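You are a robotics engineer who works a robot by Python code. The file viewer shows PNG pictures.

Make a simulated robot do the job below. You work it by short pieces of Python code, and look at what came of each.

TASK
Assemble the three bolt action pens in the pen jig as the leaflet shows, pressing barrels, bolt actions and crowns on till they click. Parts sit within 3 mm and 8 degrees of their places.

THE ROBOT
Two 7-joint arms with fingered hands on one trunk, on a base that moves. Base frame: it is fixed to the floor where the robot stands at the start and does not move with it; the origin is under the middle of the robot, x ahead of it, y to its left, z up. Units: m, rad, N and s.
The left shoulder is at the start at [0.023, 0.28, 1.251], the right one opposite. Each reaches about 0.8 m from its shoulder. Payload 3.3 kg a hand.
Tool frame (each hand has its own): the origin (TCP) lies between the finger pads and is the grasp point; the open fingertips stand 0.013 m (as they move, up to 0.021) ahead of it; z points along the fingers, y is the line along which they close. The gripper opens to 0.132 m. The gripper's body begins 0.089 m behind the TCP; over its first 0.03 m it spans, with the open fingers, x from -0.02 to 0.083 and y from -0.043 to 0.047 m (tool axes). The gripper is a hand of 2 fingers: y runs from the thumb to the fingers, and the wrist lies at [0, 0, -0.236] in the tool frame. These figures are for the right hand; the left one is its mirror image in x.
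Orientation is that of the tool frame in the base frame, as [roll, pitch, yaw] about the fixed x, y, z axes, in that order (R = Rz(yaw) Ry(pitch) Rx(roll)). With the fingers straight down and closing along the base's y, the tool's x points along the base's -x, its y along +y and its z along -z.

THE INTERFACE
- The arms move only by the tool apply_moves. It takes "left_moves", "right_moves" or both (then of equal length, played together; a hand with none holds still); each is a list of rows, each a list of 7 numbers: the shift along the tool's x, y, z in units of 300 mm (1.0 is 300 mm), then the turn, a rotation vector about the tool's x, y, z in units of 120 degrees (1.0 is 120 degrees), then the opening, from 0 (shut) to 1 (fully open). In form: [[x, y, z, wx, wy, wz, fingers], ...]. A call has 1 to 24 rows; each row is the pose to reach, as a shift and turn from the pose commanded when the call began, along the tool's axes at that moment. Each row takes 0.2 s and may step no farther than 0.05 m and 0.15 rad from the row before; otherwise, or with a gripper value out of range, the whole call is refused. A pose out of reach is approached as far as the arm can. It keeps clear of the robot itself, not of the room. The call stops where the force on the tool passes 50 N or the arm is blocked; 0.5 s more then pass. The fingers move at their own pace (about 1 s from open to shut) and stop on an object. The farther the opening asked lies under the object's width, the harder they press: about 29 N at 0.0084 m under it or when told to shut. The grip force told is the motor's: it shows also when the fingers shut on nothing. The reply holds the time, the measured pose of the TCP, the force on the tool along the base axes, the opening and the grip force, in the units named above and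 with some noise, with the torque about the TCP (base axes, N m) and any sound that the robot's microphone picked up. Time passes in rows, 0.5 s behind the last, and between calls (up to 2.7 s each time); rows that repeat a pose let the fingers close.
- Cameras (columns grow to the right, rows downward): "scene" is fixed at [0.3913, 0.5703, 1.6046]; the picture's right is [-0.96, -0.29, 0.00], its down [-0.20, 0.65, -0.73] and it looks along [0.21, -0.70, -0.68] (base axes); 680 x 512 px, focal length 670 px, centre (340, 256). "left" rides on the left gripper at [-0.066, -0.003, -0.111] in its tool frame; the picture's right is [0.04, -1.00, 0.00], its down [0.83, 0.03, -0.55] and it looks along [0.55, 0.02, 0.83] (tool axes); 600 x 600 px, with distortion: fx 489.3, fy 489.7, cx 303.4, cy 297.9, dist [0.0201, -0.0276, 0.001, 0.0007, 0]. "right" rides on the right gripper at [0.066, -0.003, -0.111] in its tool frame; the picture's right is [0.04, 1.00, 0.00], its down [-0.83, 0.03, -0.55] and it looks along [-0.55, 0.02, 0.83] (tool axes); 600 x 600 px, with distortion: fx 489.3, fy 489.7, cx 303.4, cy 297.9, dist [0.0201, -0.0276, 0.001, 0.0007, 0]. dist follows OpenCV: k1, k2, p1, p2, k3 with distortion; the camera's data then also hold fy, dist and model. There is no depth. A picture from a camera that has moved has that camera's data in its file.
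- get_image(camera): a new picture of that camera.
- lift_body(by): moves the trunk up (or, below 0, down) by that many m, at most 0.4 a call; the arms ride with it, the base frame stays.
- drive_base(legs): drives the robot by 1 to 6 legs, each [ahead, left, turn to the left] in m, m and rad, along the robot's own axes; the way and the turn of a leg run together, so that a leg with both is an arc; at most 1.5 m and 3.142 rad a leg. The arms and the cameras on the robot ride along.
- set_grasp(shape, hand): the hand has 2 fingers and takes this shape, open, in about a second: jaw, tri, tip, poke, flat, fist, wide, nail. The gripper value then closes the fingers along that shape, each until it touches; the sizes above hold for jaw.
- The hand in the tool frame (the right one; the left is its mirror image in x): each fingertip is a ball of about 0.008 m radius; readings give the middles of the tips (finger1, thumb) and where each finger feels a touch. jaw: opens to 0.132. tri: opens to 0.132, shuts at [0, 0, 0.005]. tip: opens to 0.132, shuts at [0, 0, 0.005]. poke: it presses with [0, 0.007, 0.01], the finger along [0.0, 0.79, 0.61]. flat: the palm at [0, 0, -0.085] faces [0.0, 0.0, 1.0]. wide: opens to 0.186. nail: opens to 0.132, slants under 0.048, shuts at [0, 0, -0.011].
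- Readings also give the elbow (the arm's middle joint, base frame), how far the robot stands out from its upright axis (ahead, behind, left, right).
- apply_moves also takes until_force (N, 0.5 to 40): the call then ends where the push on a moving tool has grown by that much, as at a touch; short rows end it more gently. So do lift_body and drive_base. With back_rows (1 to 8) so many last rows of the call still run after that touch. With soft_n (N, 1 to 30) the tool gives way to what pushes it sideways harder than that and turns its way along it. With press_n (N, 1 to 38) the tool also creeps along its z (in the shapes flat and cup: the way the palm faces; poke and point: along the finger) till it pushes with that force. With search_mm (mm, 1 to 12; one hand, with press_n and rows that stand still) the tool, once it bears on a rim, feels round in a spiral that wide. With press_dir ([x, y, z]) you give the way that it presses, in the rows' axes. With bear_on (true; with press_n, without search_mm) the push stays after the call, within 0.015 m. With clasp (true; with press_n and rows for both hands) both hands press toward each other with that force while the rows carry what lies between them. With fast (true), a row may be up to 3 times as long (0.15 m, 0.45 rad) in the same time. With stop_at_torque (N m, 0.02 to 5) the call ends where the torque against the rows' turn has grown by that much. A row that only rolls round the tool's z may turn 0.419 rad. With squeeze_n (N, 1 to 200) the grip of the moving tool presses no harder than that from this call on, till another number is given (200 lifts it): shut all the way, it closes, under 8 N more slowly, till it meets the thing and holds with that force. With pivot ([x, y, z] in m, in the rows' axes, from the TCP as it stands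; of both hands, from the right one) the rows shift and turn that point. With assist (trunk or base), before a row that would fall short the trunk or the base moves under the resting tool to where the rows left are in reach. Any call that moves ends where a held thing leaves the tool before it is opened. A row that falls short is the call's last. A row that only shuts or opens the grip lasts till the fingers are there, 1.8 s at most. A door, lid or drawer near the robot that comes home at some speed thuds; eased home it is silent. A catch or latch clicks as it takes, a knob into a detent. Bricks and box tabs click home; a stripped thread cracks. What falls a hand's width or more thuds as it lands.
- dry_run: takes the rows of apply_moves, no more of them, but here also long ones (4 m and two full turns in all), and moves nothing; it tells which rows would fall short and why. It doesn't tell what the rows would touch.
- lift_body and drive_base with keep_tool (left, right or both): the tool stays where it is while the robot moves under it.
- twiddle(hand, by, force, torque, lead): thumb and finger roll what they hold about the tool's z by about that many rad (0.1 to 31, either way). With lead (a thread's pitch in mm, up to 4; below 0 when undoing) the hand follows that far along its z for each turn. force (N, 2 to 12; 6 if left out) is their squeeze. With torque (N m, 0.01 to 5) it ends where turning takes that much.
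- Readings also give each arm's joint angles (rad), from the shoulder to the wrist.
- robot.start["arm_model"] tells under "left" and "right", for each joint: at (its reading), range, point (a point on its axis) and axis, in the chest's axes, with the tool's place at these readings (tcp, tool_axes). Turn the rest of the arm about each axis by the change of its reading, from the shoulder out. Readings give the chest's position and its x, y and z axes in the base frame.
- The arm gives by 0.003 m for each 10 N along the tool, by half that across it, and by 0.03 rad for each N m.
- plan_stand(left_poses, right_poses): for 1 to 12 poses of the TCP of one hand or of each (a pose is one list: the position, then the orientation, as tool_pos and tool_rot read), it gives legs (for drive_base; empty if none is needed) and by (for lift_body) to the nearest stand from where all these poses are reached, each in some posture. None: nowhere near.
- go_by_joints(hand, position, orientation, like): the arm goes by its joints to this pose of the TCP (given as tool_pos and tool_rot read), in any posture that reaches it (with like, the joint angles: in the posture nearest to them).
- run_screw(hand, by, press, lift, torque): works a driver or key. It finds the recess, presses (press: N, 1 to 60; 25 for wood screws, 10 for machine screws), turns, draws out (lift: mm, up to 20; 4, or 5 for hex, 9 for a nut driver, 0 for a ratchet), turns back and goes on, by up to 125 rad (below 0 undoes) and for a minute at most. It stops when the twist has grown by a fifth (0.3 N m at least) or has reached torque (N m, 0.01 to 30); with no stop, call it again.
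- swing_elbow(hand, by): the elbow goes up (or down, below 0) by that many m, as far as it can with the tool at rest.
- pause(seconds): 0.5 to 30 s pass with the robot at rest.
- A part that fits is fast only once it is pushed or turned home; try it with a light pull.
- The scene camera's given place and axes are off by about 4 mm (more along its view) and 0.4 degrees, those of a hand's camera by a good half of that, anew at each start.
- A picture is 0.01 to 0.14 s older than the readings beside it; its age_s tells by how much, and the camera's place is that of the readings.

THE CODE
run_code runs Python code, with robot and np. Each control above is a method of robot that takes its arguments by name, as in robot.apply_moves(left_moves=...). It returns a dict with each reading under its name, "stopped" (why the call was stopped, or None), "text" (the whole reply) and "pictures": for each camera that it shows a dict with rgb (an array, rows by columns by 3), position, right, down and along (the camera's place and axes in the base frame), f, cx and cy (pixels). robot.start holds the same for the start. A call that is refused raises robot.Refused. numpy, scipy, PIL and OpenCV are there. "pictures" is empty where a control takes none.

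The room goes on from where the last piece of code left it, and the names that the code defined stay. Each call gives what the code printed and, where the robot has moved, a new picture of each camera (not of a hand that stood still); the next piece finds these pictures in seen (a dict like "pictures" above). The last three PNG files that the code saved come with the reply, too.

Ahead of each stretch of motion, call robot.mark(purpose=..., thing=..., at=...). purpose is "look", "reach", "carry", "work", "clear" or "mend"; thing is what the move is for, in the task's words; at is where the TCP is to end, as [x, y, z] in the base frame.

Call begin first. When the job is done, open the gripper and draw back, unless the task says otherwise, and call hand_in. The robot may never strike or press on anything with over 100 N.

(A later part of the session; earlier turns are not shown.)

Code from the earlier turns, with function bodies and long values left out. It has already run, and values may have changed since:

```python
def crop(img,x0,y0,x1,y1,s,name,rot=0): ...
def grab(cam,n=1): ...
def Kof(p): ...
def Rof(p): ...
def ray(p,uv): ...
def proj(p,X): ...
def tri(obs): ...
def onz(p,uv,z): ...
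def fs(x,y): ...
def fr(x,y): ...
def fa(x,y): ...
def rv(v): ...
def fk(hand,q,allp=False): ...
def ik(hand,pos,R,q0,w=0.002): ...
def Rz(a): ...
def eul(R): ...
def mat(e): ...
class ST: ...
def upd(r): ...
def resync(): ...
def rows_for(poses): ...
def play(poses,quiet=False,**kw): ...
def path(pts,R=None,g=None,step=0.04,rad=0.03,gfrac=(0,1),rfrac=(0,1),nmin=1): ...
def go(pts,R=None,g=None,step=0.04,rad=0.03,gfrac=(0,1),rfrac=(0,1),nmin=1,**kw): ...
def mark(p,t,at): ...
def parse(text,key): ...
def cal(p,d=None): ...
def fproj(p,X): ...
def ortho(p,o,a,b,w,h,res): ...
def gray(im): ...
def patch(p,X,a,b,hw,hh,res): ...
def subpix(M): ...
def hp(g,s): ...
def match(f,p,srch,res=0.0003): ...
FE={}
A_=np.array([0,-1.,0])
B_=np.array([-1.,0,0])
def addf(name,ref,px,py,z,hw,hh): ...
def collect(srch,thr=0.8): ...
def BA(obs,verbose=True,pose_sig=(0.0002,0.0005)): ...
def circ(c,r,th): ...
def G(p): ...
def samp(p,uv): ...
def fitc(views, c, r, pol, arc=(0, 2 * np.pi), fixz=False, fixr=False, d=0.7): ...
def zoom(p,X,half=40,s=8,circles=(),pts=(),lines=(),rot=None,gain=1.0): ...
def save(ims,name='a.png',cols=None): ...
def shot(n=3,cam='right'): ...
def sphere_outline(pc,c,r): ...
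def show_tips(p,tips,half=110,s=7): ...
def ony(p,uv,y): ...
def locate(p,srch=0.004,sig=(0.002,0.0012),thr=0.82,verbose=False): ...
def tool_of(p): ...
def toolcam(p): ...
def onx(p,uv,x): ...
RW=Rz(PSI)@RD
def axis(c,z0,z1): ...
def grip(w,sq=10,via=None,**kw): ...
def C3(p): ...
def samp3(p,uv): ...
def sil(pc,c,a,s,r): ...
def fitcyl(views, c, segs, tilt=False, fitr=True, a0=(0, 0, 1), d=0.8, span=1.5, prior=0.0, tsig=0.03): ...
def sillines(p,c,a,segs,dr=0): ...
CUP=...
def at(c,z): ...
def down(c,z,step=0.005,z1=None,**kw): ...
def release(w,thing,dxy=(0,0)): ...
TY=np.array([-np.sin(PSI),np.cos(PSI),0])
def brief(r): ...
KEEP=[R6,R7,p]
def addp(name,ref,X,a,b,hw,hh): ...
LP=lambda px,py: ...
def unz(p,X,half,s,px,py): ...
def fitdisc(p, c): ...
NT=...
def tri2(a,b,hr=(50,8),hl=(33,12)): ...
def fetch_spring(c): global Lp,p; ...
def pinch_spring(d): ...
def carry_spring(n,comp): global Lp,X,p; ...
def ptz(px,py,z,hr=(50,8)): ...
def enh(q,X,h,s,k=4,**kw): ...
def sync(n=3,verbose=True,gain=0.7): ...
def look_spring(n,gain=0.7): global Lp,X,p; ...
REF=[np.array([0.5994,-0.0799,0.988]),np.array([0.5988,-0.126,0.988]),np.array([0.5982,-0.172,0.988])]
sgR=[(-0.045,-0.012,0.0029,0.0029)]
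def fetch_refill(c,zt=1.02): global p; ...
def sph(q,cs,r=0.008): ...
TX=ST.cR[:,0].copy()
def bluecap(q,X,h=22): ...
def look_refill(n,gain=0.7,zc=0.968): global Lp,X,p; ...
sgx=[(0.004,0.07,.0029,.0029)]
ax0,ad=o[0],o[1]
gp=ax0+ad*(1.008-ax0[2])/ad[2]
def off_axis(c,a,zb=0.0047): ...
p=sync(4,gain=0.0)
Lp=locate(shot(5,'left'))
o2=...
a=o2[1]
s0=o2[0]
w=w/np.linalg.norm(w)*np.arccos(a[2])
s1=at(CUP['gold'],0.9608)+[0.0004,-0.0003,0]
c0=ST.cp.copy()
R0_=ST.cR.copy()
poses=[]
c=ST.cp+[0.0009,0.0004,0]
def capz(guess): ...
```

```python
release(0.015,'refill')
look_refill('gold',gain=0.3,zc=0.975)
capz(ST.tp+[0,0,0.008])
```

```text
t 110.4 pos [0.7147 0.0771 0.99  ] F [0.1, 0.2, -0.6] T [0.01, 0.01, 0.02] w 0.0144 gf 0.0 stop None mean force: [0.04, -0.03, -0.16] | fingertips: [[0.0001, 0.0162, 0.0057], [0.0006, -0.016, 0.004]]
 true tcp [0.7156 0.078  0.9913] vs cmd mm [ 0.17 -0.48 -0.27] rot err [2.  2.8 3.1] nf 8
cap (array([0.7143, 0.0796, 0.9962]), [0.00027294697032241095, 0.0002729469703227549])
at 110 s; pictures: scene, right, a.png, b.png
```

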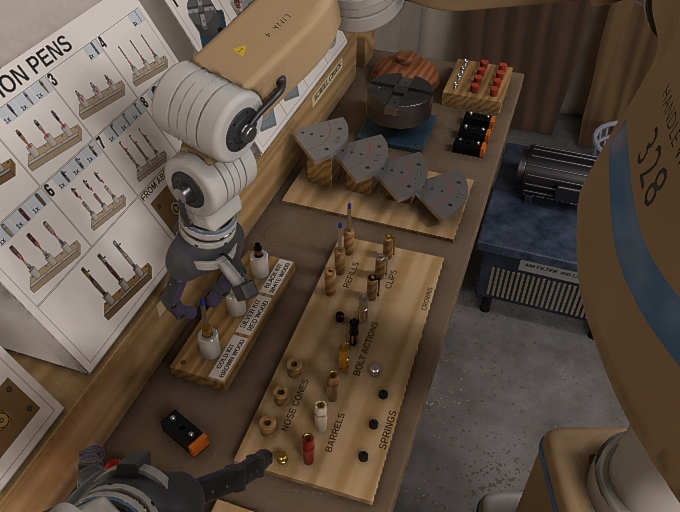

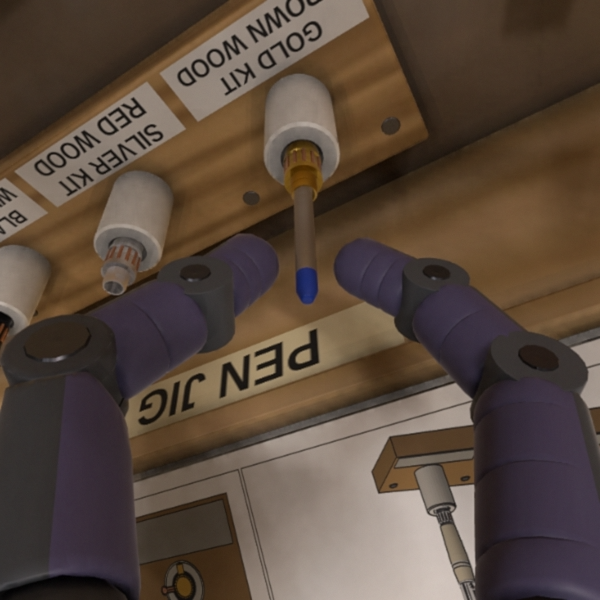

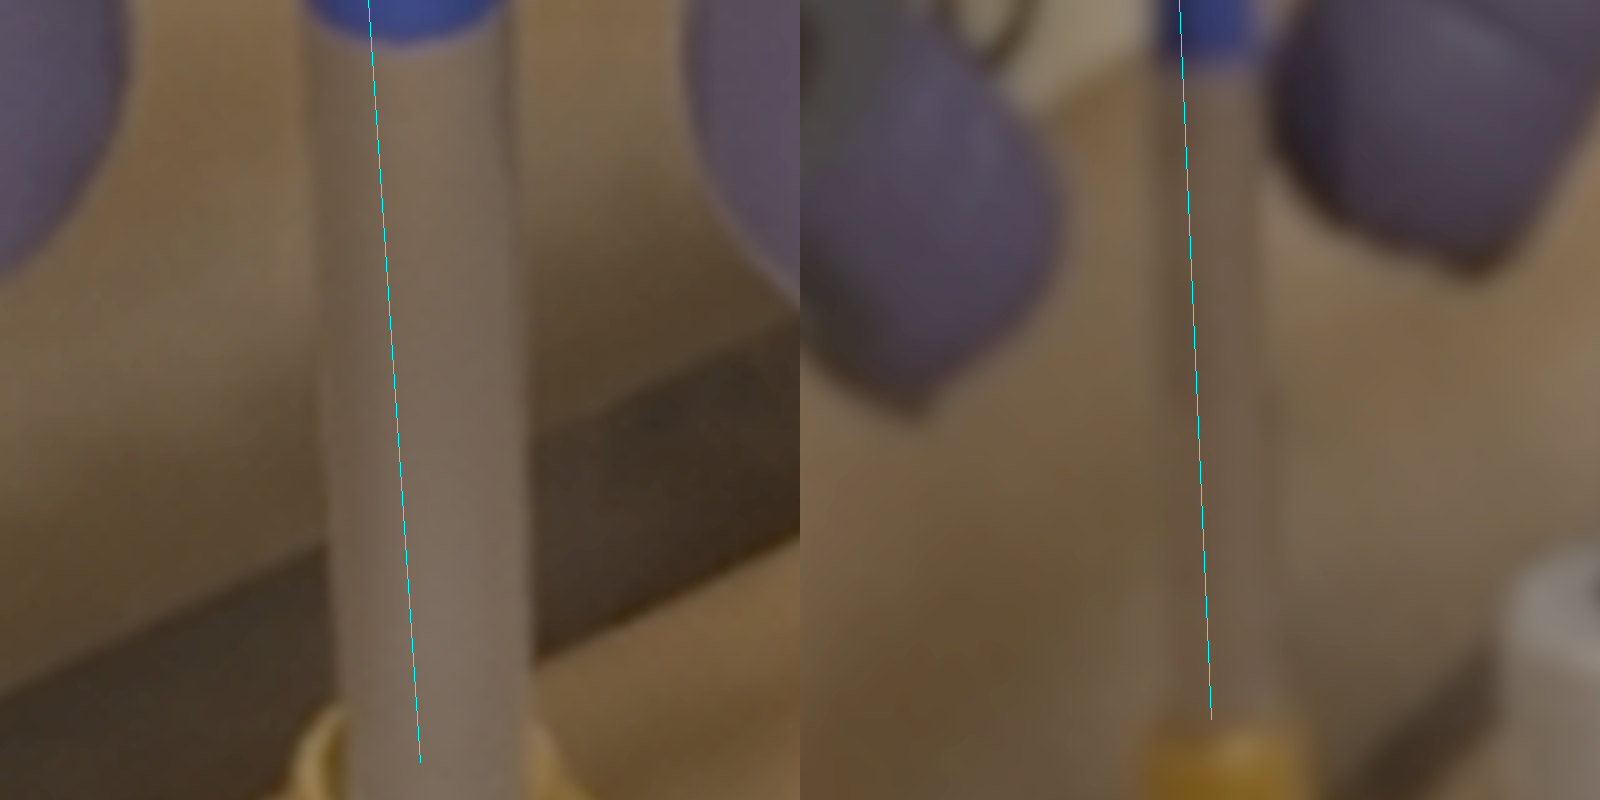

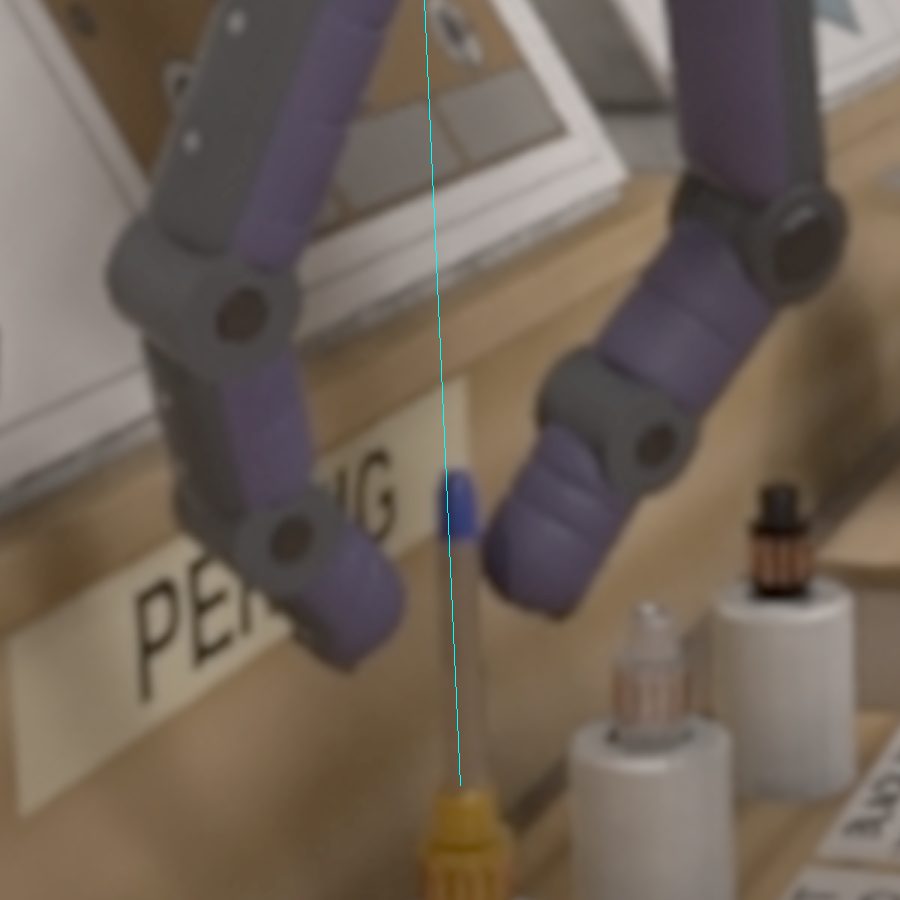

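```python
def fetch_refill(c,zt=1.03):
    global p
    mark('reach','refill',at(c,0.9765))
    h=c-0.0006*TY
    go([at(ST.cp,zt),at(h,zt),at(h,1.002)],R=RW,rfrac=(0.1,0.8),rad=0.02,nmin=10)
    p=sync(3); KEEP.append(p)
    c=onz(cal(p),bluecap(p,at(c,0.984),24),0.984); print('cap',c); h=c-0.0006*TY
    go([at(h,0.993),at(h,0.9765)],nmin=4)
    p=sync(3,gain=0.45)
    c=onz(cal(p),bluecap(p,at(c,0.984),28),0.984)
    d=ST.cR.T@(at(c,0.972)-ST.tp)*1e3; print('cap',c,'in tool',d)
    save([zoom(p,at(c,0.972),60,6,pts=[ST.tp-[0,0,.004],c],lines=sillines(p,at(c,.988),(0,0,1),sgR),gain=1.4)],'b.png')
    return c,d
c,d=fetch_refill(REF[1])
```

```text
t 113.5 pos [ 0.5977 -0.1251  0.9999] F [-0.1, 0.1, 0.4] T [0.04, 0.01, 0.0] w 0.0145 gf 0.0 stop None fingertips: [[0.0001, 0.0162, 0.0057], [0.0006, -0.016, 0.004]]
 true tcp [ 0.5988 -0.1247  1.0007] vs cmd mm [ 0.36  1.8  -1.32] rot err [3.3 0.7 3.3] nf 3
cap [ 0.5981 -0.1258  0.984 ]
t 114.6 pos [ 0.597  -0.126   0.9757] F [-0.2, -0.6, -0.1] T [-0.06, 0.0, 0.05] w 0.0145 gf 0.1 stop None fingertips: [[0.0001, 0.0162, 0.0057], [0.0006, -0.016, 0.004]]
 true tcp [ 0.5978 -0.1262  0.9769] vs cmd mm [0.13 0.07 0.45] rot err [ 4.2 -0.1  2.3] nf 2
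cap [ 0.5979 -0.1258  0.984 ] in tool [0.2262 0.3504 4.9451]
at 115 s; pictures: scene, right, b.png
```

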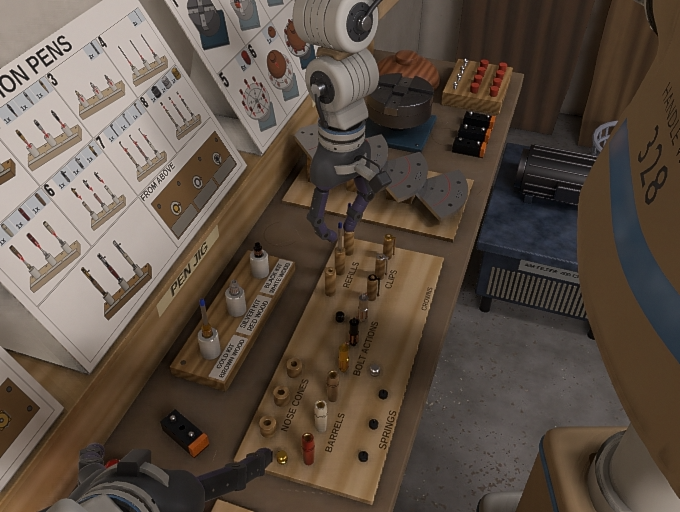

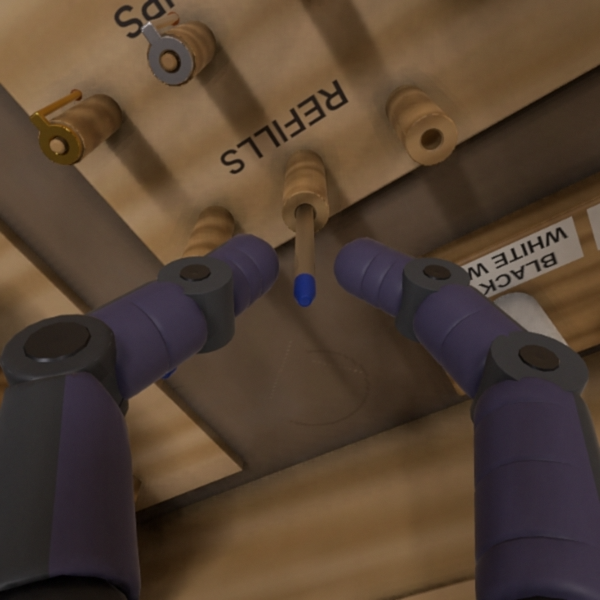

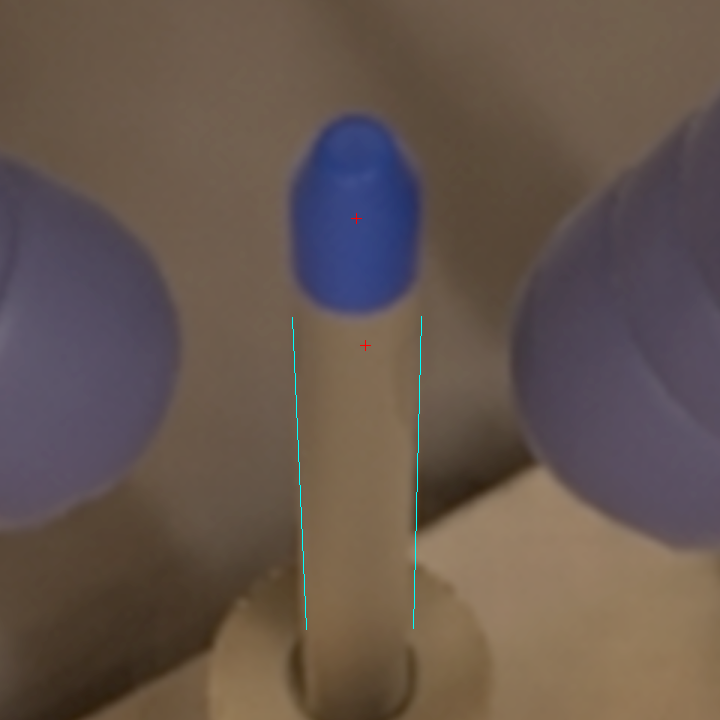

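```python
def pinch_carry_refill(n):
    r=play([(ST.cp,ST.cR,0.010/0.132),(ST.cp,ST.cR,0.0)],squeeze_n=2.5)
    t=r.get('right_touch',[])
    if len(t)==2 and abs(np.mean([q[0] for q in t]))<0.0016:
        c=NT[n]-0.0008*TY
        mark('carry','refill',at(c,0.99))
        go([at(ST.cp,1.065),at(c,1.065),at(c,1.049)],rad=0.03,step=0.03,nmin=13)
        look_refill(n)
    else: print('not carried')
NT['silver']=np.array([0.7108,0.0,0.9574])
pinch_carry_refill('silver')
```

```text
t 115.9 pos [ 0.5969 -0.1261  0.9758] F [-0.1, -0.9, 0.2] T [0.03, 0.0, 0.0] w 0.004 gf 2.4 stop None mean force: [-0.01, -0.12, 0.14] | fingertips: [[-0.0008, 0.0094, 0.0057], [-0.0002, -0.0101, 0.0049]] | touch: [[-0.0012, 0.0033, 0.0048], [-0.0014, -0.0024, 0.0046]]
t 119.7 pos [ 0.708  -0.0012  1.0504] F [-0.8, -0.1, 0.0] T [0.02, 0.03, 0.04] w 0.0045 gf 2.3 stop None fingertips: [[-0.0008, 0.0094, 0.0057], [-0.0002, -0.0103, 0.0038]] | touch: [[-0.001, 0.0034, 0.0047], [0.0003, -0.0029, 0.004]]
 true tcp [ 0.7096 -0.0012  1.0504] vs cmd mm [-0.74 -0.54  1.38] rot err [ 3.7 -0.1  3.3] nf 12
at 120 s; pictures: scene, right, a.png, b.png
```

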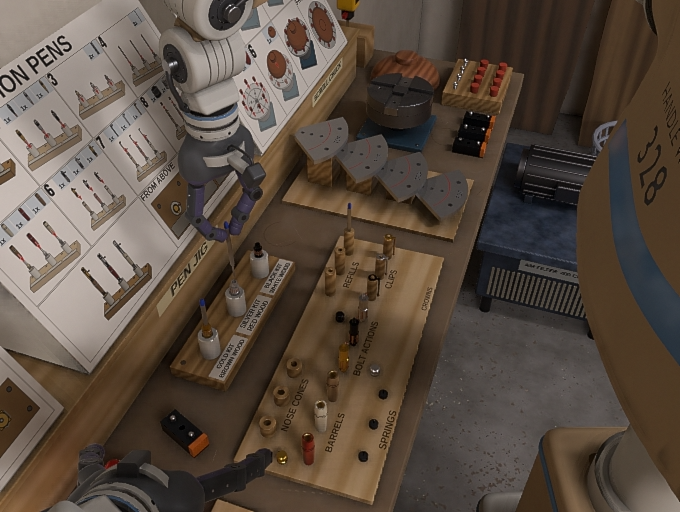

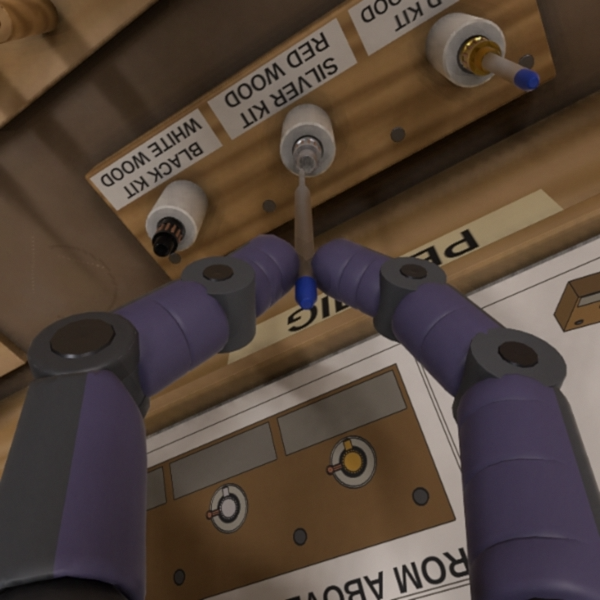

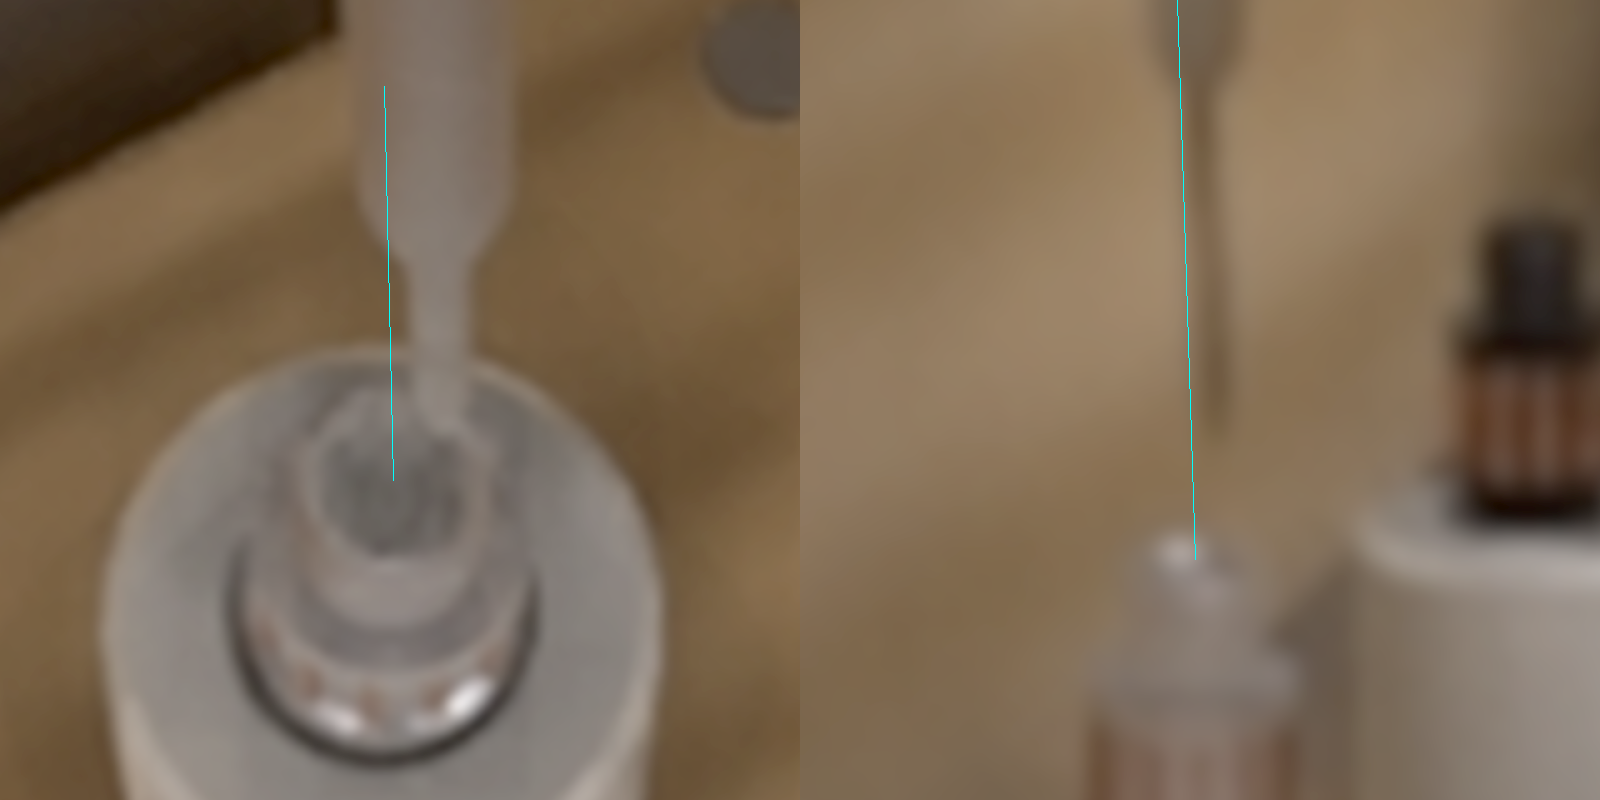

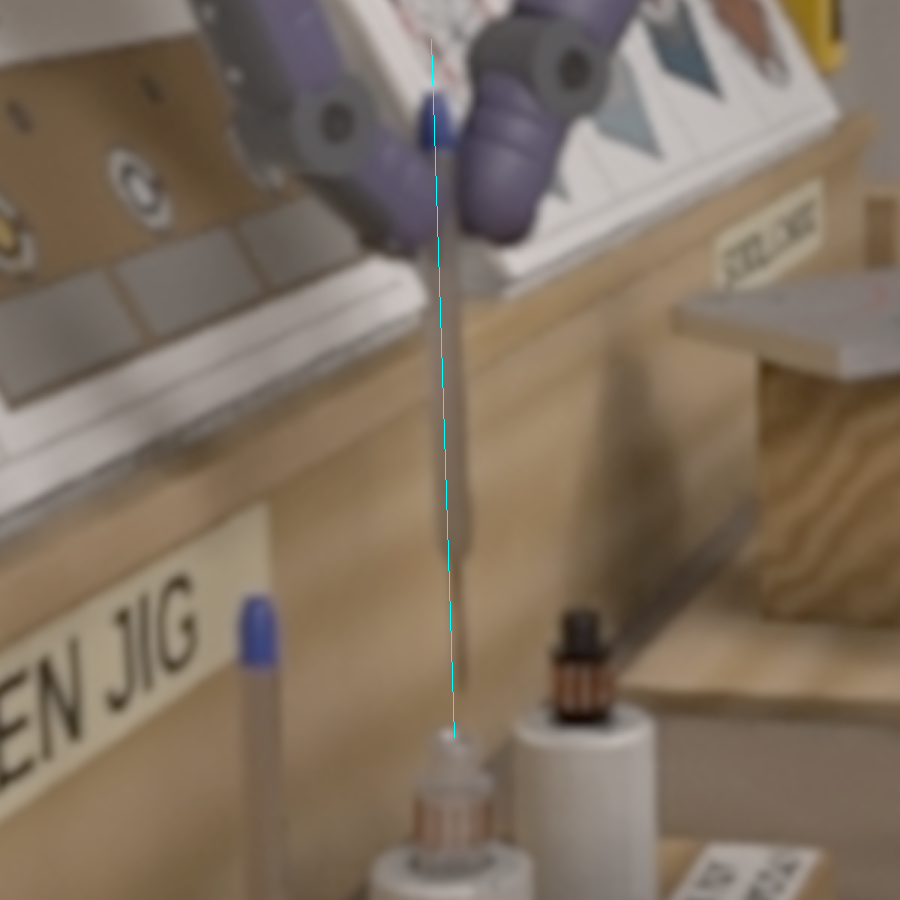

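```python
def insert_refill(dxy,n):
    c=ST.tp+np.r_[dxy,0]
    zs=[1.0485,1.046,1.040,1.032,1.025,1.0225]
    r=play([(at(c,z),ST.cR,0) for z in zs])
    look_refill(n,gain=0.45)
    return c
cref=insert_refill([0.0011,0.0021],'silver')
```

```text
t 121.2 pos [ 0.711  -0.0015  1.0222] F [0.4, 0.6, 0.0] T [-0.03, 0.02, -0.01] w 0.0045 gf 2.6 stop None fingertips: [[-0.0008, 0.0094, 0.0057], [-0.0002, -0.0103, 0.0038]] | touch: [[-0.0005, 0.0032, 0.0046], [-0.0014, -0.0031, 0.0042]]
 true tcp [0.7113 0.001  1.0218] vs cmd mm [ 0.57  0.07 -0.72] rot err [ 1.8 -0.6  2.1] nf 9
at 121 s; pictures: scene, right, a.png, b.png
```

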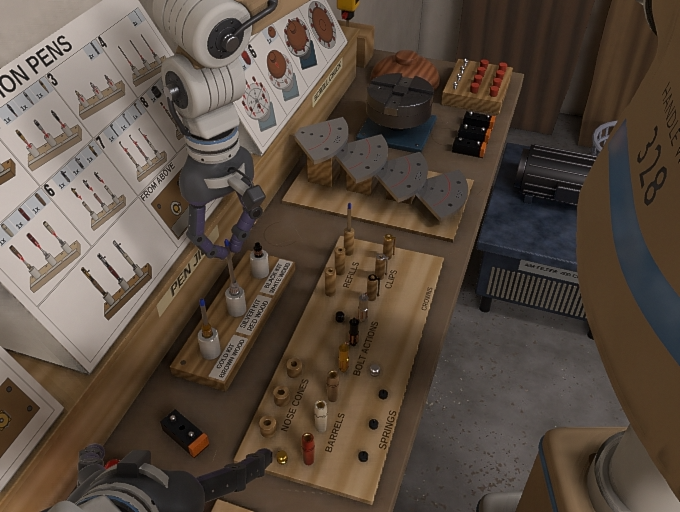

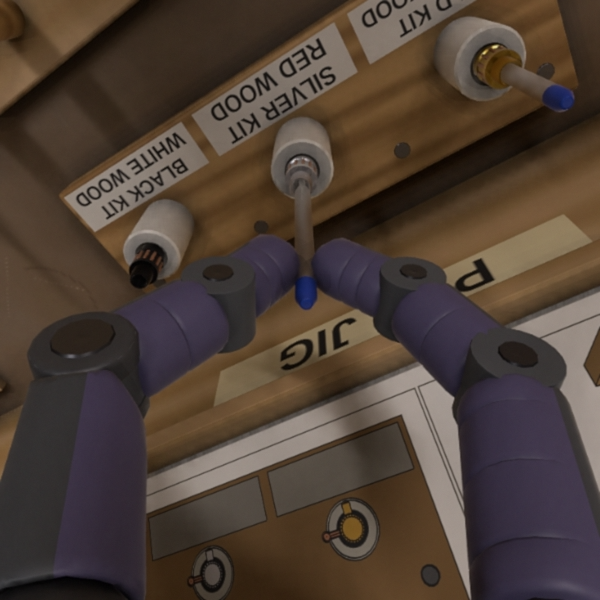

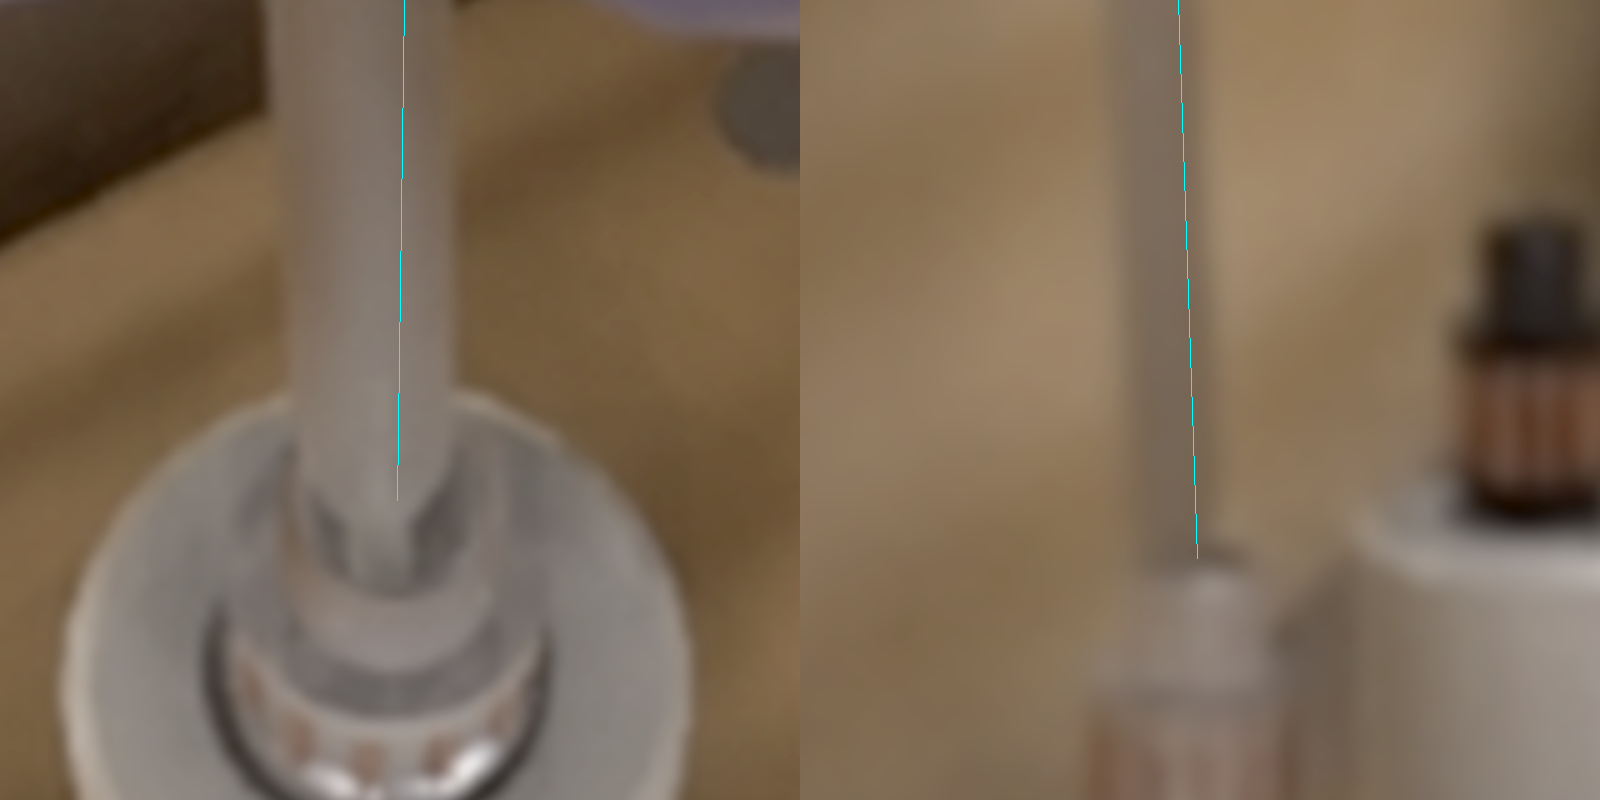

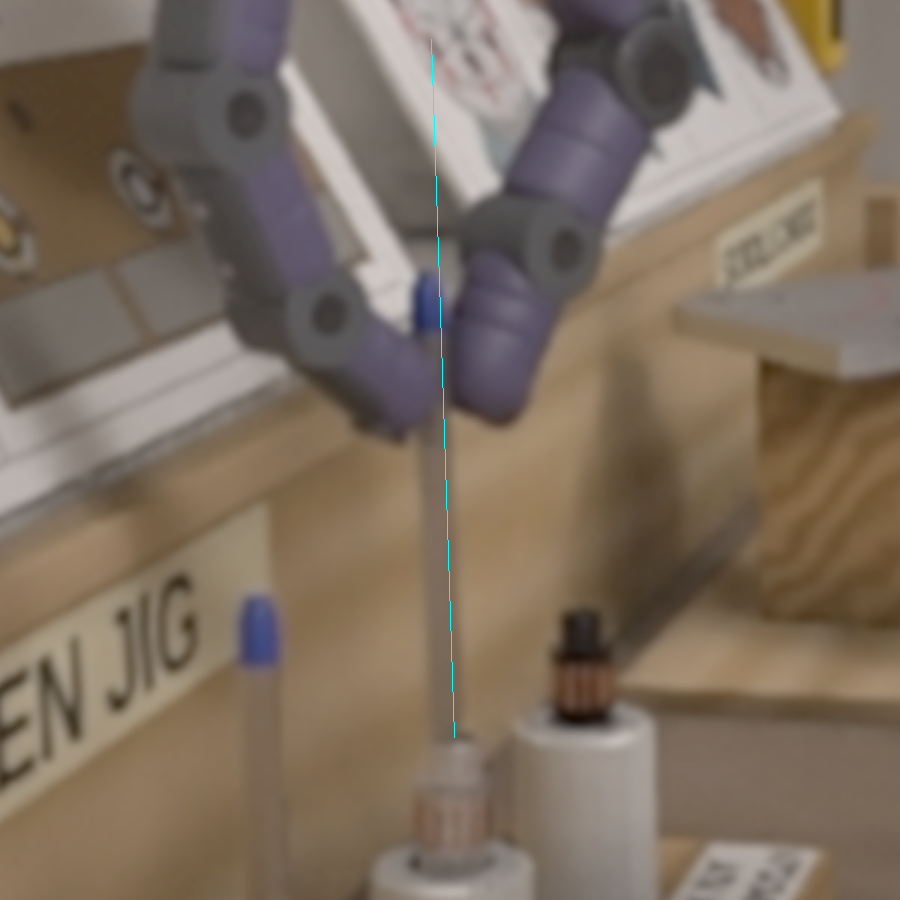

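```python
c=ST.cp+[-0.0003,-0.0004,0]
r=play([(at(c,z),ST.cR,0) for z in (1.020,1.0175,1.014,1.009,1.003,0.998,0.994,0.9915)])
look_refill('silver',gain=0.45,zc=0.975)
cp_=capz(ST.tp+[0,0,0.008])
if cp_[2]<1.003:
    release(0.015,'refill'); look_refill('silver',gain=0.2,zc=0.975); capz(ST.tp+[0,0,0.006])
```

```text
t 123.1 pos [ 0.7087 -0.0011  0.9911] F [0.6, 0.5, -0.6] T [0.01, 0.0, 0.01] w 0.0045 gf 2.7 stop None fingertips: [[-0.0008, 0.0094, 0.0057], [-0.0002, -0.0103, 0.0038]] | touch: [[-0.0003, 0.0033, 0.0049], [-0.0009, -0.0024, 0.0042]]
 true tcp [0.7091 0.0006 0.9915] vs cmd mm [-1.6   0.1  -0.03] rot err [ 1.5 -0.5  2. ] nf 7
cap (array([0.7096, 0.0007, 0.9976]), [0.00041051698505875726, 0.0004105169850587531])
t 124.4 pos [ 0.7088 -0.0011  0.9914] F [0.0, -0.3, 0.4] T [-0.01, -0.02, 0.03] w 0.0142 gf 0.0 stop None mean force: [0.18, -0.32, 0.09] | fingertips: [[0.0007, 0.0149, 0.0055], [0.0001, -0.0152, 0.0043]]
 true tcp [0.7092 0.0007 0.9918] vs cmd mm [-0.74  0.08  0.29] rot err [ 2.3 -0.5  2.2] nf 8
cap (array([0.7105, 0.0011, 0.9964]), [1.1258260744957379e-05, 1.1258260745145271e-05])
at 124 s; pictures: scene, right, a.png, b.png
```

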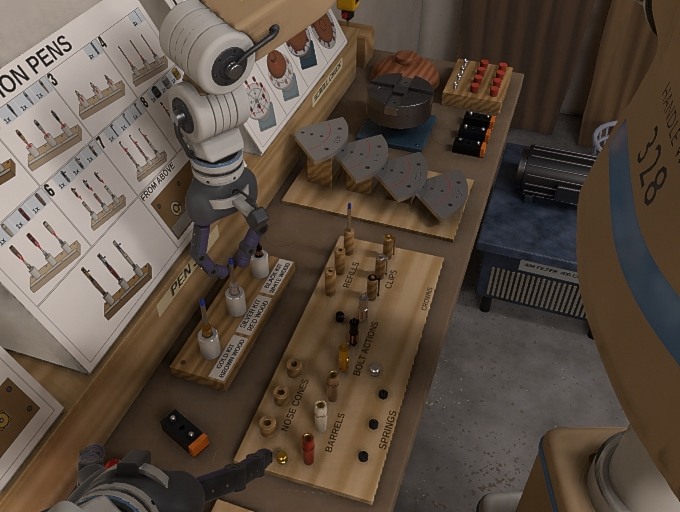

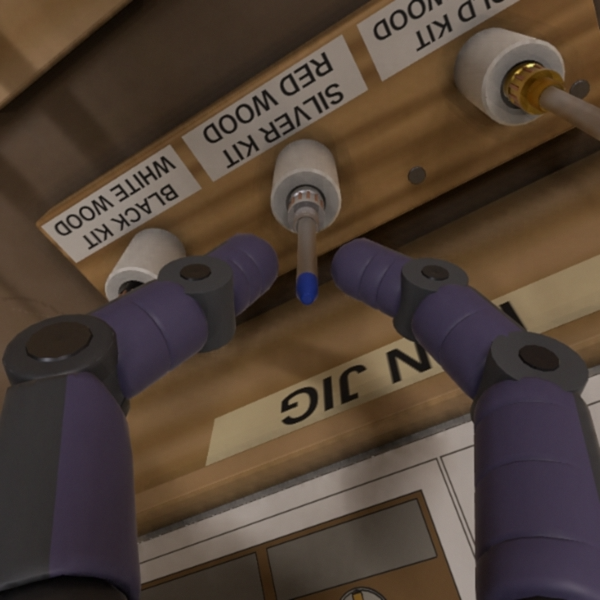

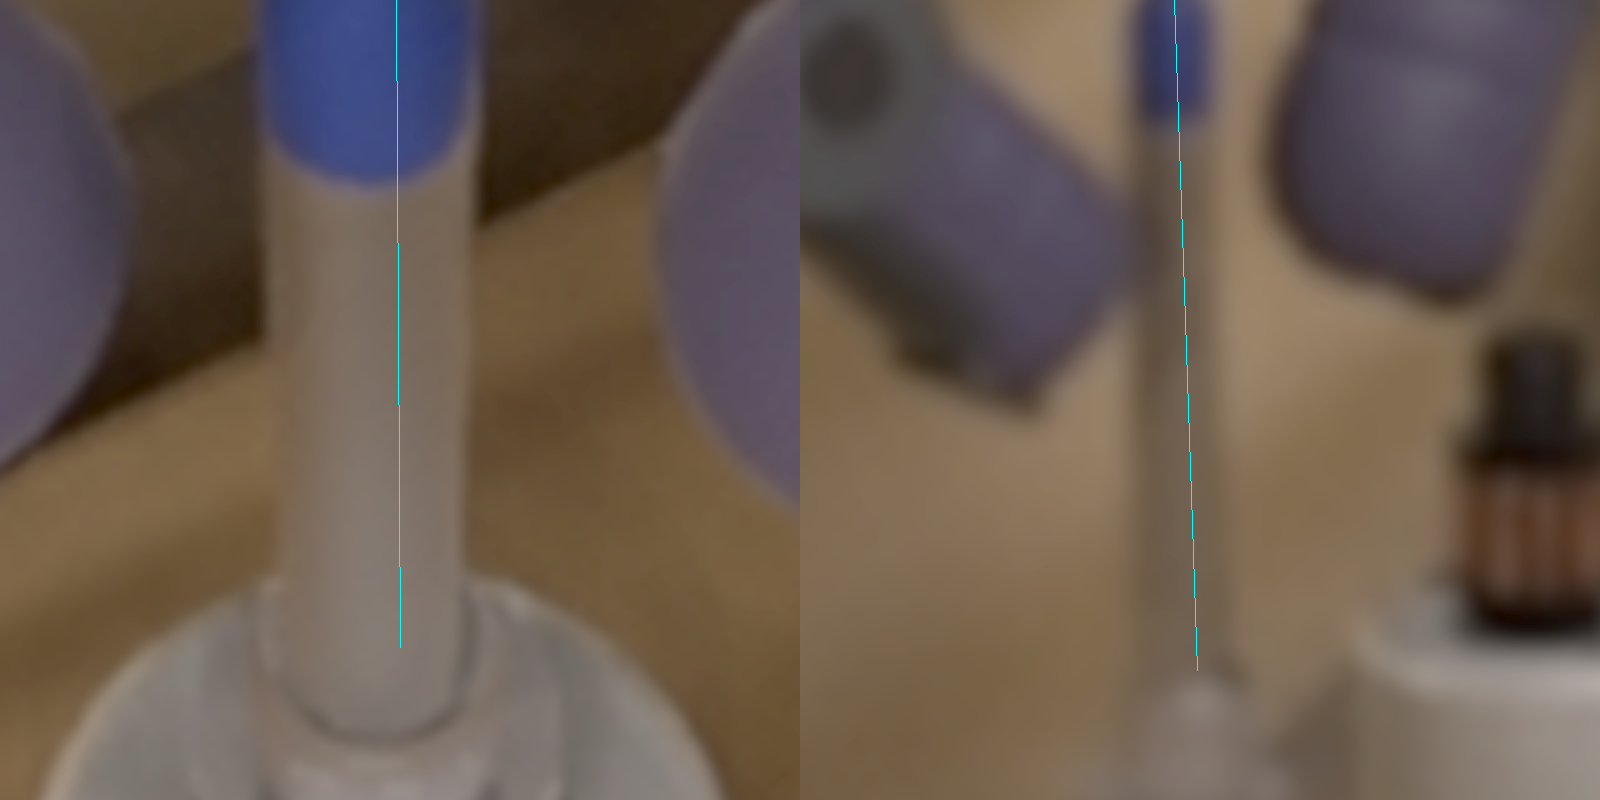

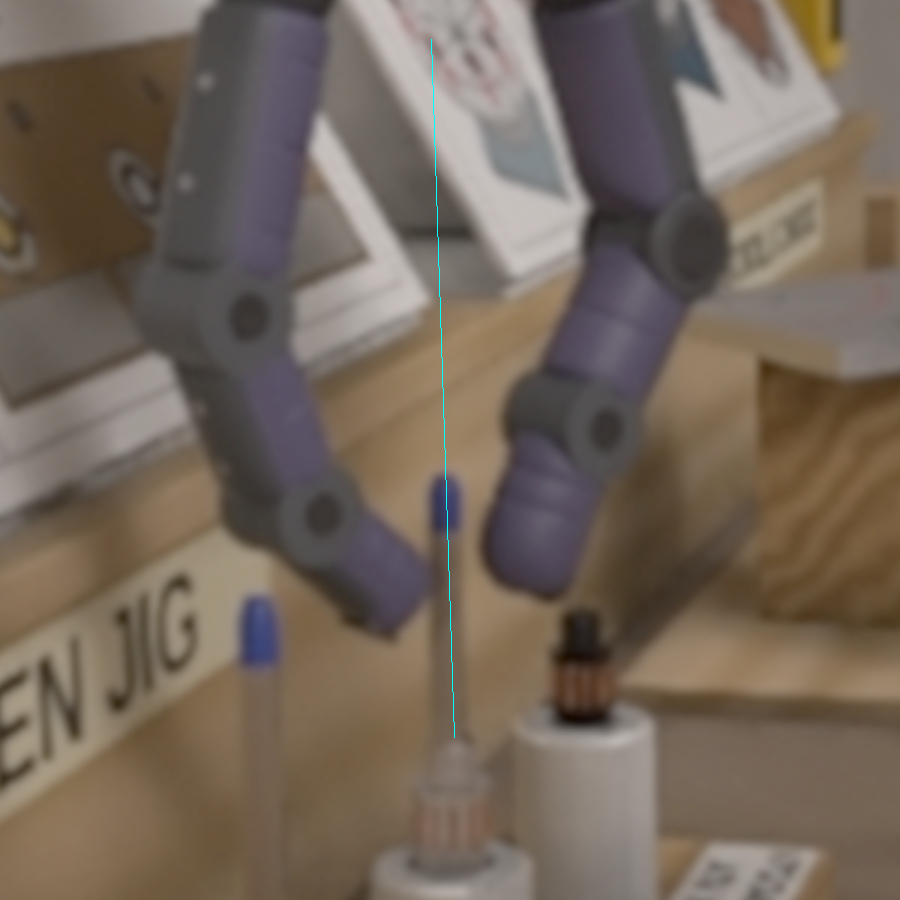

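```python
c,d=fetch_refill(REF[2])
```

```text
t 126.9 pos [ 0.5979 -0.1756  1.0025] F [0.1, 0.2, -0.1] T [-0.01, 0.03, -0.01] w 0.0146 gf 0.0 stop None fingertips: [[0.0007, 0.0149, 0.0055], [0.0001, -0.0152, 0.0043]]
 true tcp [ 0.5989 -0.1745  1.0021] vs cmd mm [ 1.06 -2.02  0.07] rot err [ 1.7 -0.9  3.9] nf 3
cap [ 0.5973 -0.1719  0.984 ]
t 128.7 pos [ 0.5961 -0.172   0.9763] F [0.2, -0.1, 0.2] T [0.02, -0.03, -0.02] w 0.0146 gf 0.0 stop None fingertips: [[0.0007, 0.0149, 0.0055], [0.0001, -0.0152, 0.0043]]
 true tcp [ 0.5971 -0.174   0.9766] vs cmd mm [ 0.15 -1.67  0.09] rot err [ 2.8  0.2 -0.2] nf 1
cap [ 0.5976 -0.174   0.984 ] in tool [-0.3656  0.295   4.5883]
at 129 s; pictures: scene, right, b.png
```

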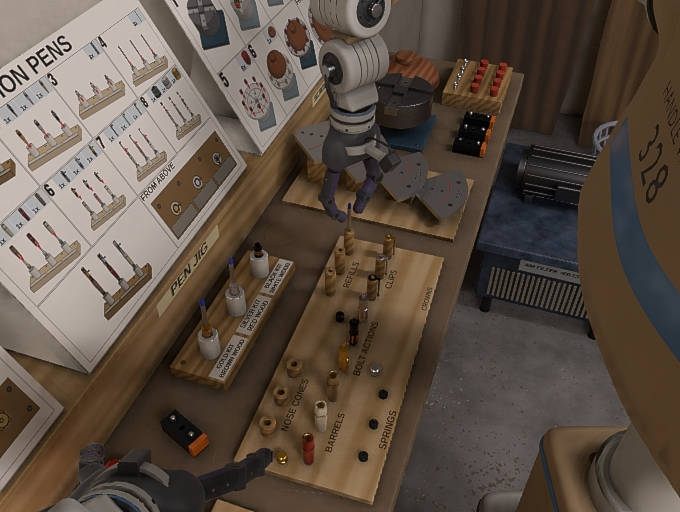

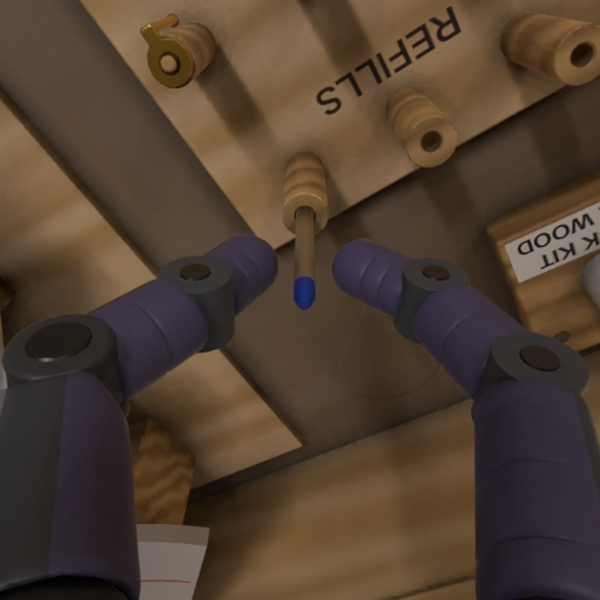

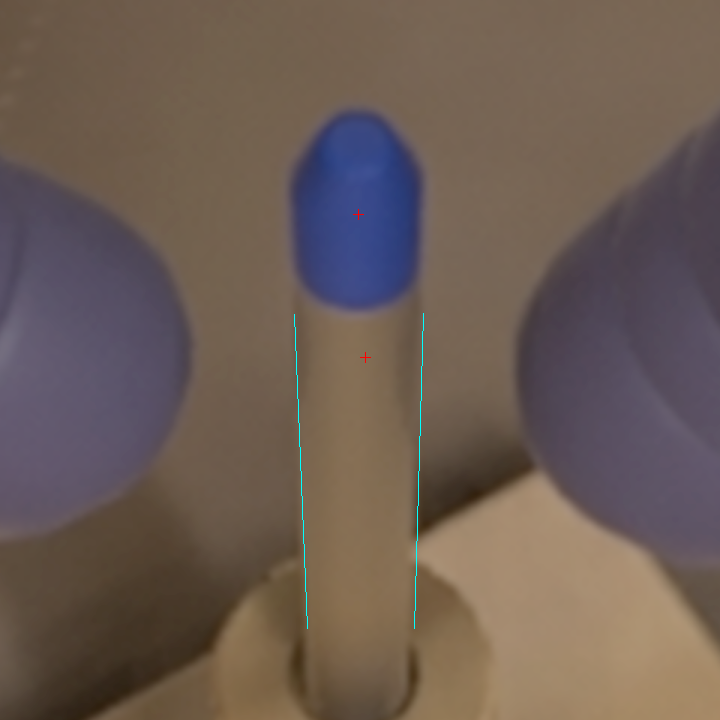

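```python
ST.cp=ST.cp+[0,0.00075,0]
go([ST.cp-0.0008*TX],g=0.011/0.132,nmin=1)
p=sync(3,gain=0); c=onz(cal(p),bluecap(p,at(c,0.984),28),0.984); d=ST.cR.T@(at(c,0.972)-ST.tp)*1e3; print(d)
NT['black']=np.array([0.7086,-0.0799,0.9574])
if abs(d[0]-0.9)<1.1:
    r=play([(ST.cp,ST.cR,0.0)],squeeze_n=2.5)
    t=r.get('right_touch',[])
    if len(t)==2 and abs(np.mean([q[0] for q in t]))<0.0016:
        c=NT['black']-0.0003*TY
        mark('carry','refill',at(c,0.99))
        go([at(ST.cp,1.065),at(c,1.065),at(c,1.049)],rad=0.03,step=0.03,nmin=12)
        look_refill('black')
```

```text
t 129.4 pos [ 0.5953 -0.1729  0.9755] F [0.6, 0.0, 0.4] T [-0.01, -0.04, 0.01] w 0.0126 gf 0.1 stop None fingertips: [[0.0001, 0.0125, 0.0047], [0.0012, -0.0144, 0.004]]
 true tcp [ 0.5965 -0.1755  0.9777] vs cmd mm [-1.16 -2.72  1.12] rot err [ 1.4 -1.1  1.7] nf 1
[-1.2503  0.1287  5.6633]
at 129 s; pictures: scene
```

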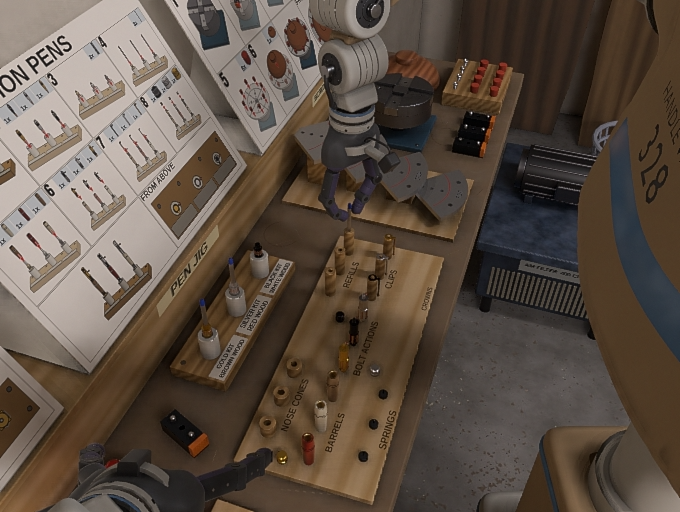

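```python
Ra=KEEP[-3]; print(tool_of(Ra)[0],Ra['nf']); Rb_=KEEP[-1]; print(tool_of(Rb_)[0],Rb_['nf'])
Xr=FE['REFILLS']['X']
addp('RE',Ra,Xr+[0,0.015,0],A_,B_,0.014,0.0055); addp('LLS',Ra,Xr+[0,-0.015,0],A_,B_,0.014,0.0055); addp('FIL',Ra,Xr,A_,B_,0.012,0.0055)
addp('CL',Ra,FE['CLIPS']['X']+[0,0.009,0],A_,B_,0.012,0.0055); addp('PS',Ra,FE['CLIPS']['X']+[0,-0.011,0],A_,B_,0.011,0.0055)
p=locate(shot(4),verbose=True); ST.tp=tool_of(p)[0]; print(ST.tp)
c=onz(cal(p),bluecap(p,at(c,0.984),28),0.984); d=ST.cR.T@(at(c,0.972)-ST.tp)*1e3; print(c,d)
Lp=locate(shot(5,'left')); cap=tri([(cal(q),bluecap(q,c,h)) for q,h in ((p,28),(Lp,8))]); print(cap,ST.cR.T@(cap[0]-ST.tp)*1e3)
tips=[ST.tp+ST.cR@np.array(t) for t in ST.r['right_fingertips']]
save([zoom(p,at(c,0.972),70,6,pts=[c,cap[0]],lines=sph(p,tips),gain=1.5),zoom(Lp,at(c,0.972),30,14,pts=[c,cap[0]],lines=sph(Lp,tips)+sillines(Lp,at(c,.988),(0,0,1),sgR),gain=1.5)],'b.png')
```

```text
[ 0.5996 -0.0795  1.0021] 4
[ 0.5989 -0.1745  1.0021] 3
loc right ['LLS', 'FIL'] dp [-0.62  0.86 -1.1 ] dr [0.1 0.  0. ] rms 0.08
[ 0.5971 -0.1717  0.9761]
[ 0.5973 -0.1718  0.984 ] [-0.2296  0.0898  4.0998]
(array([ 0.5974, -0.1721,  0.9829]), [0.00043449686863936094, 0.00043449686863951045]) [-0.4837 -0.0731 -6.7934]
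at 129 s; pictures: b.png
```

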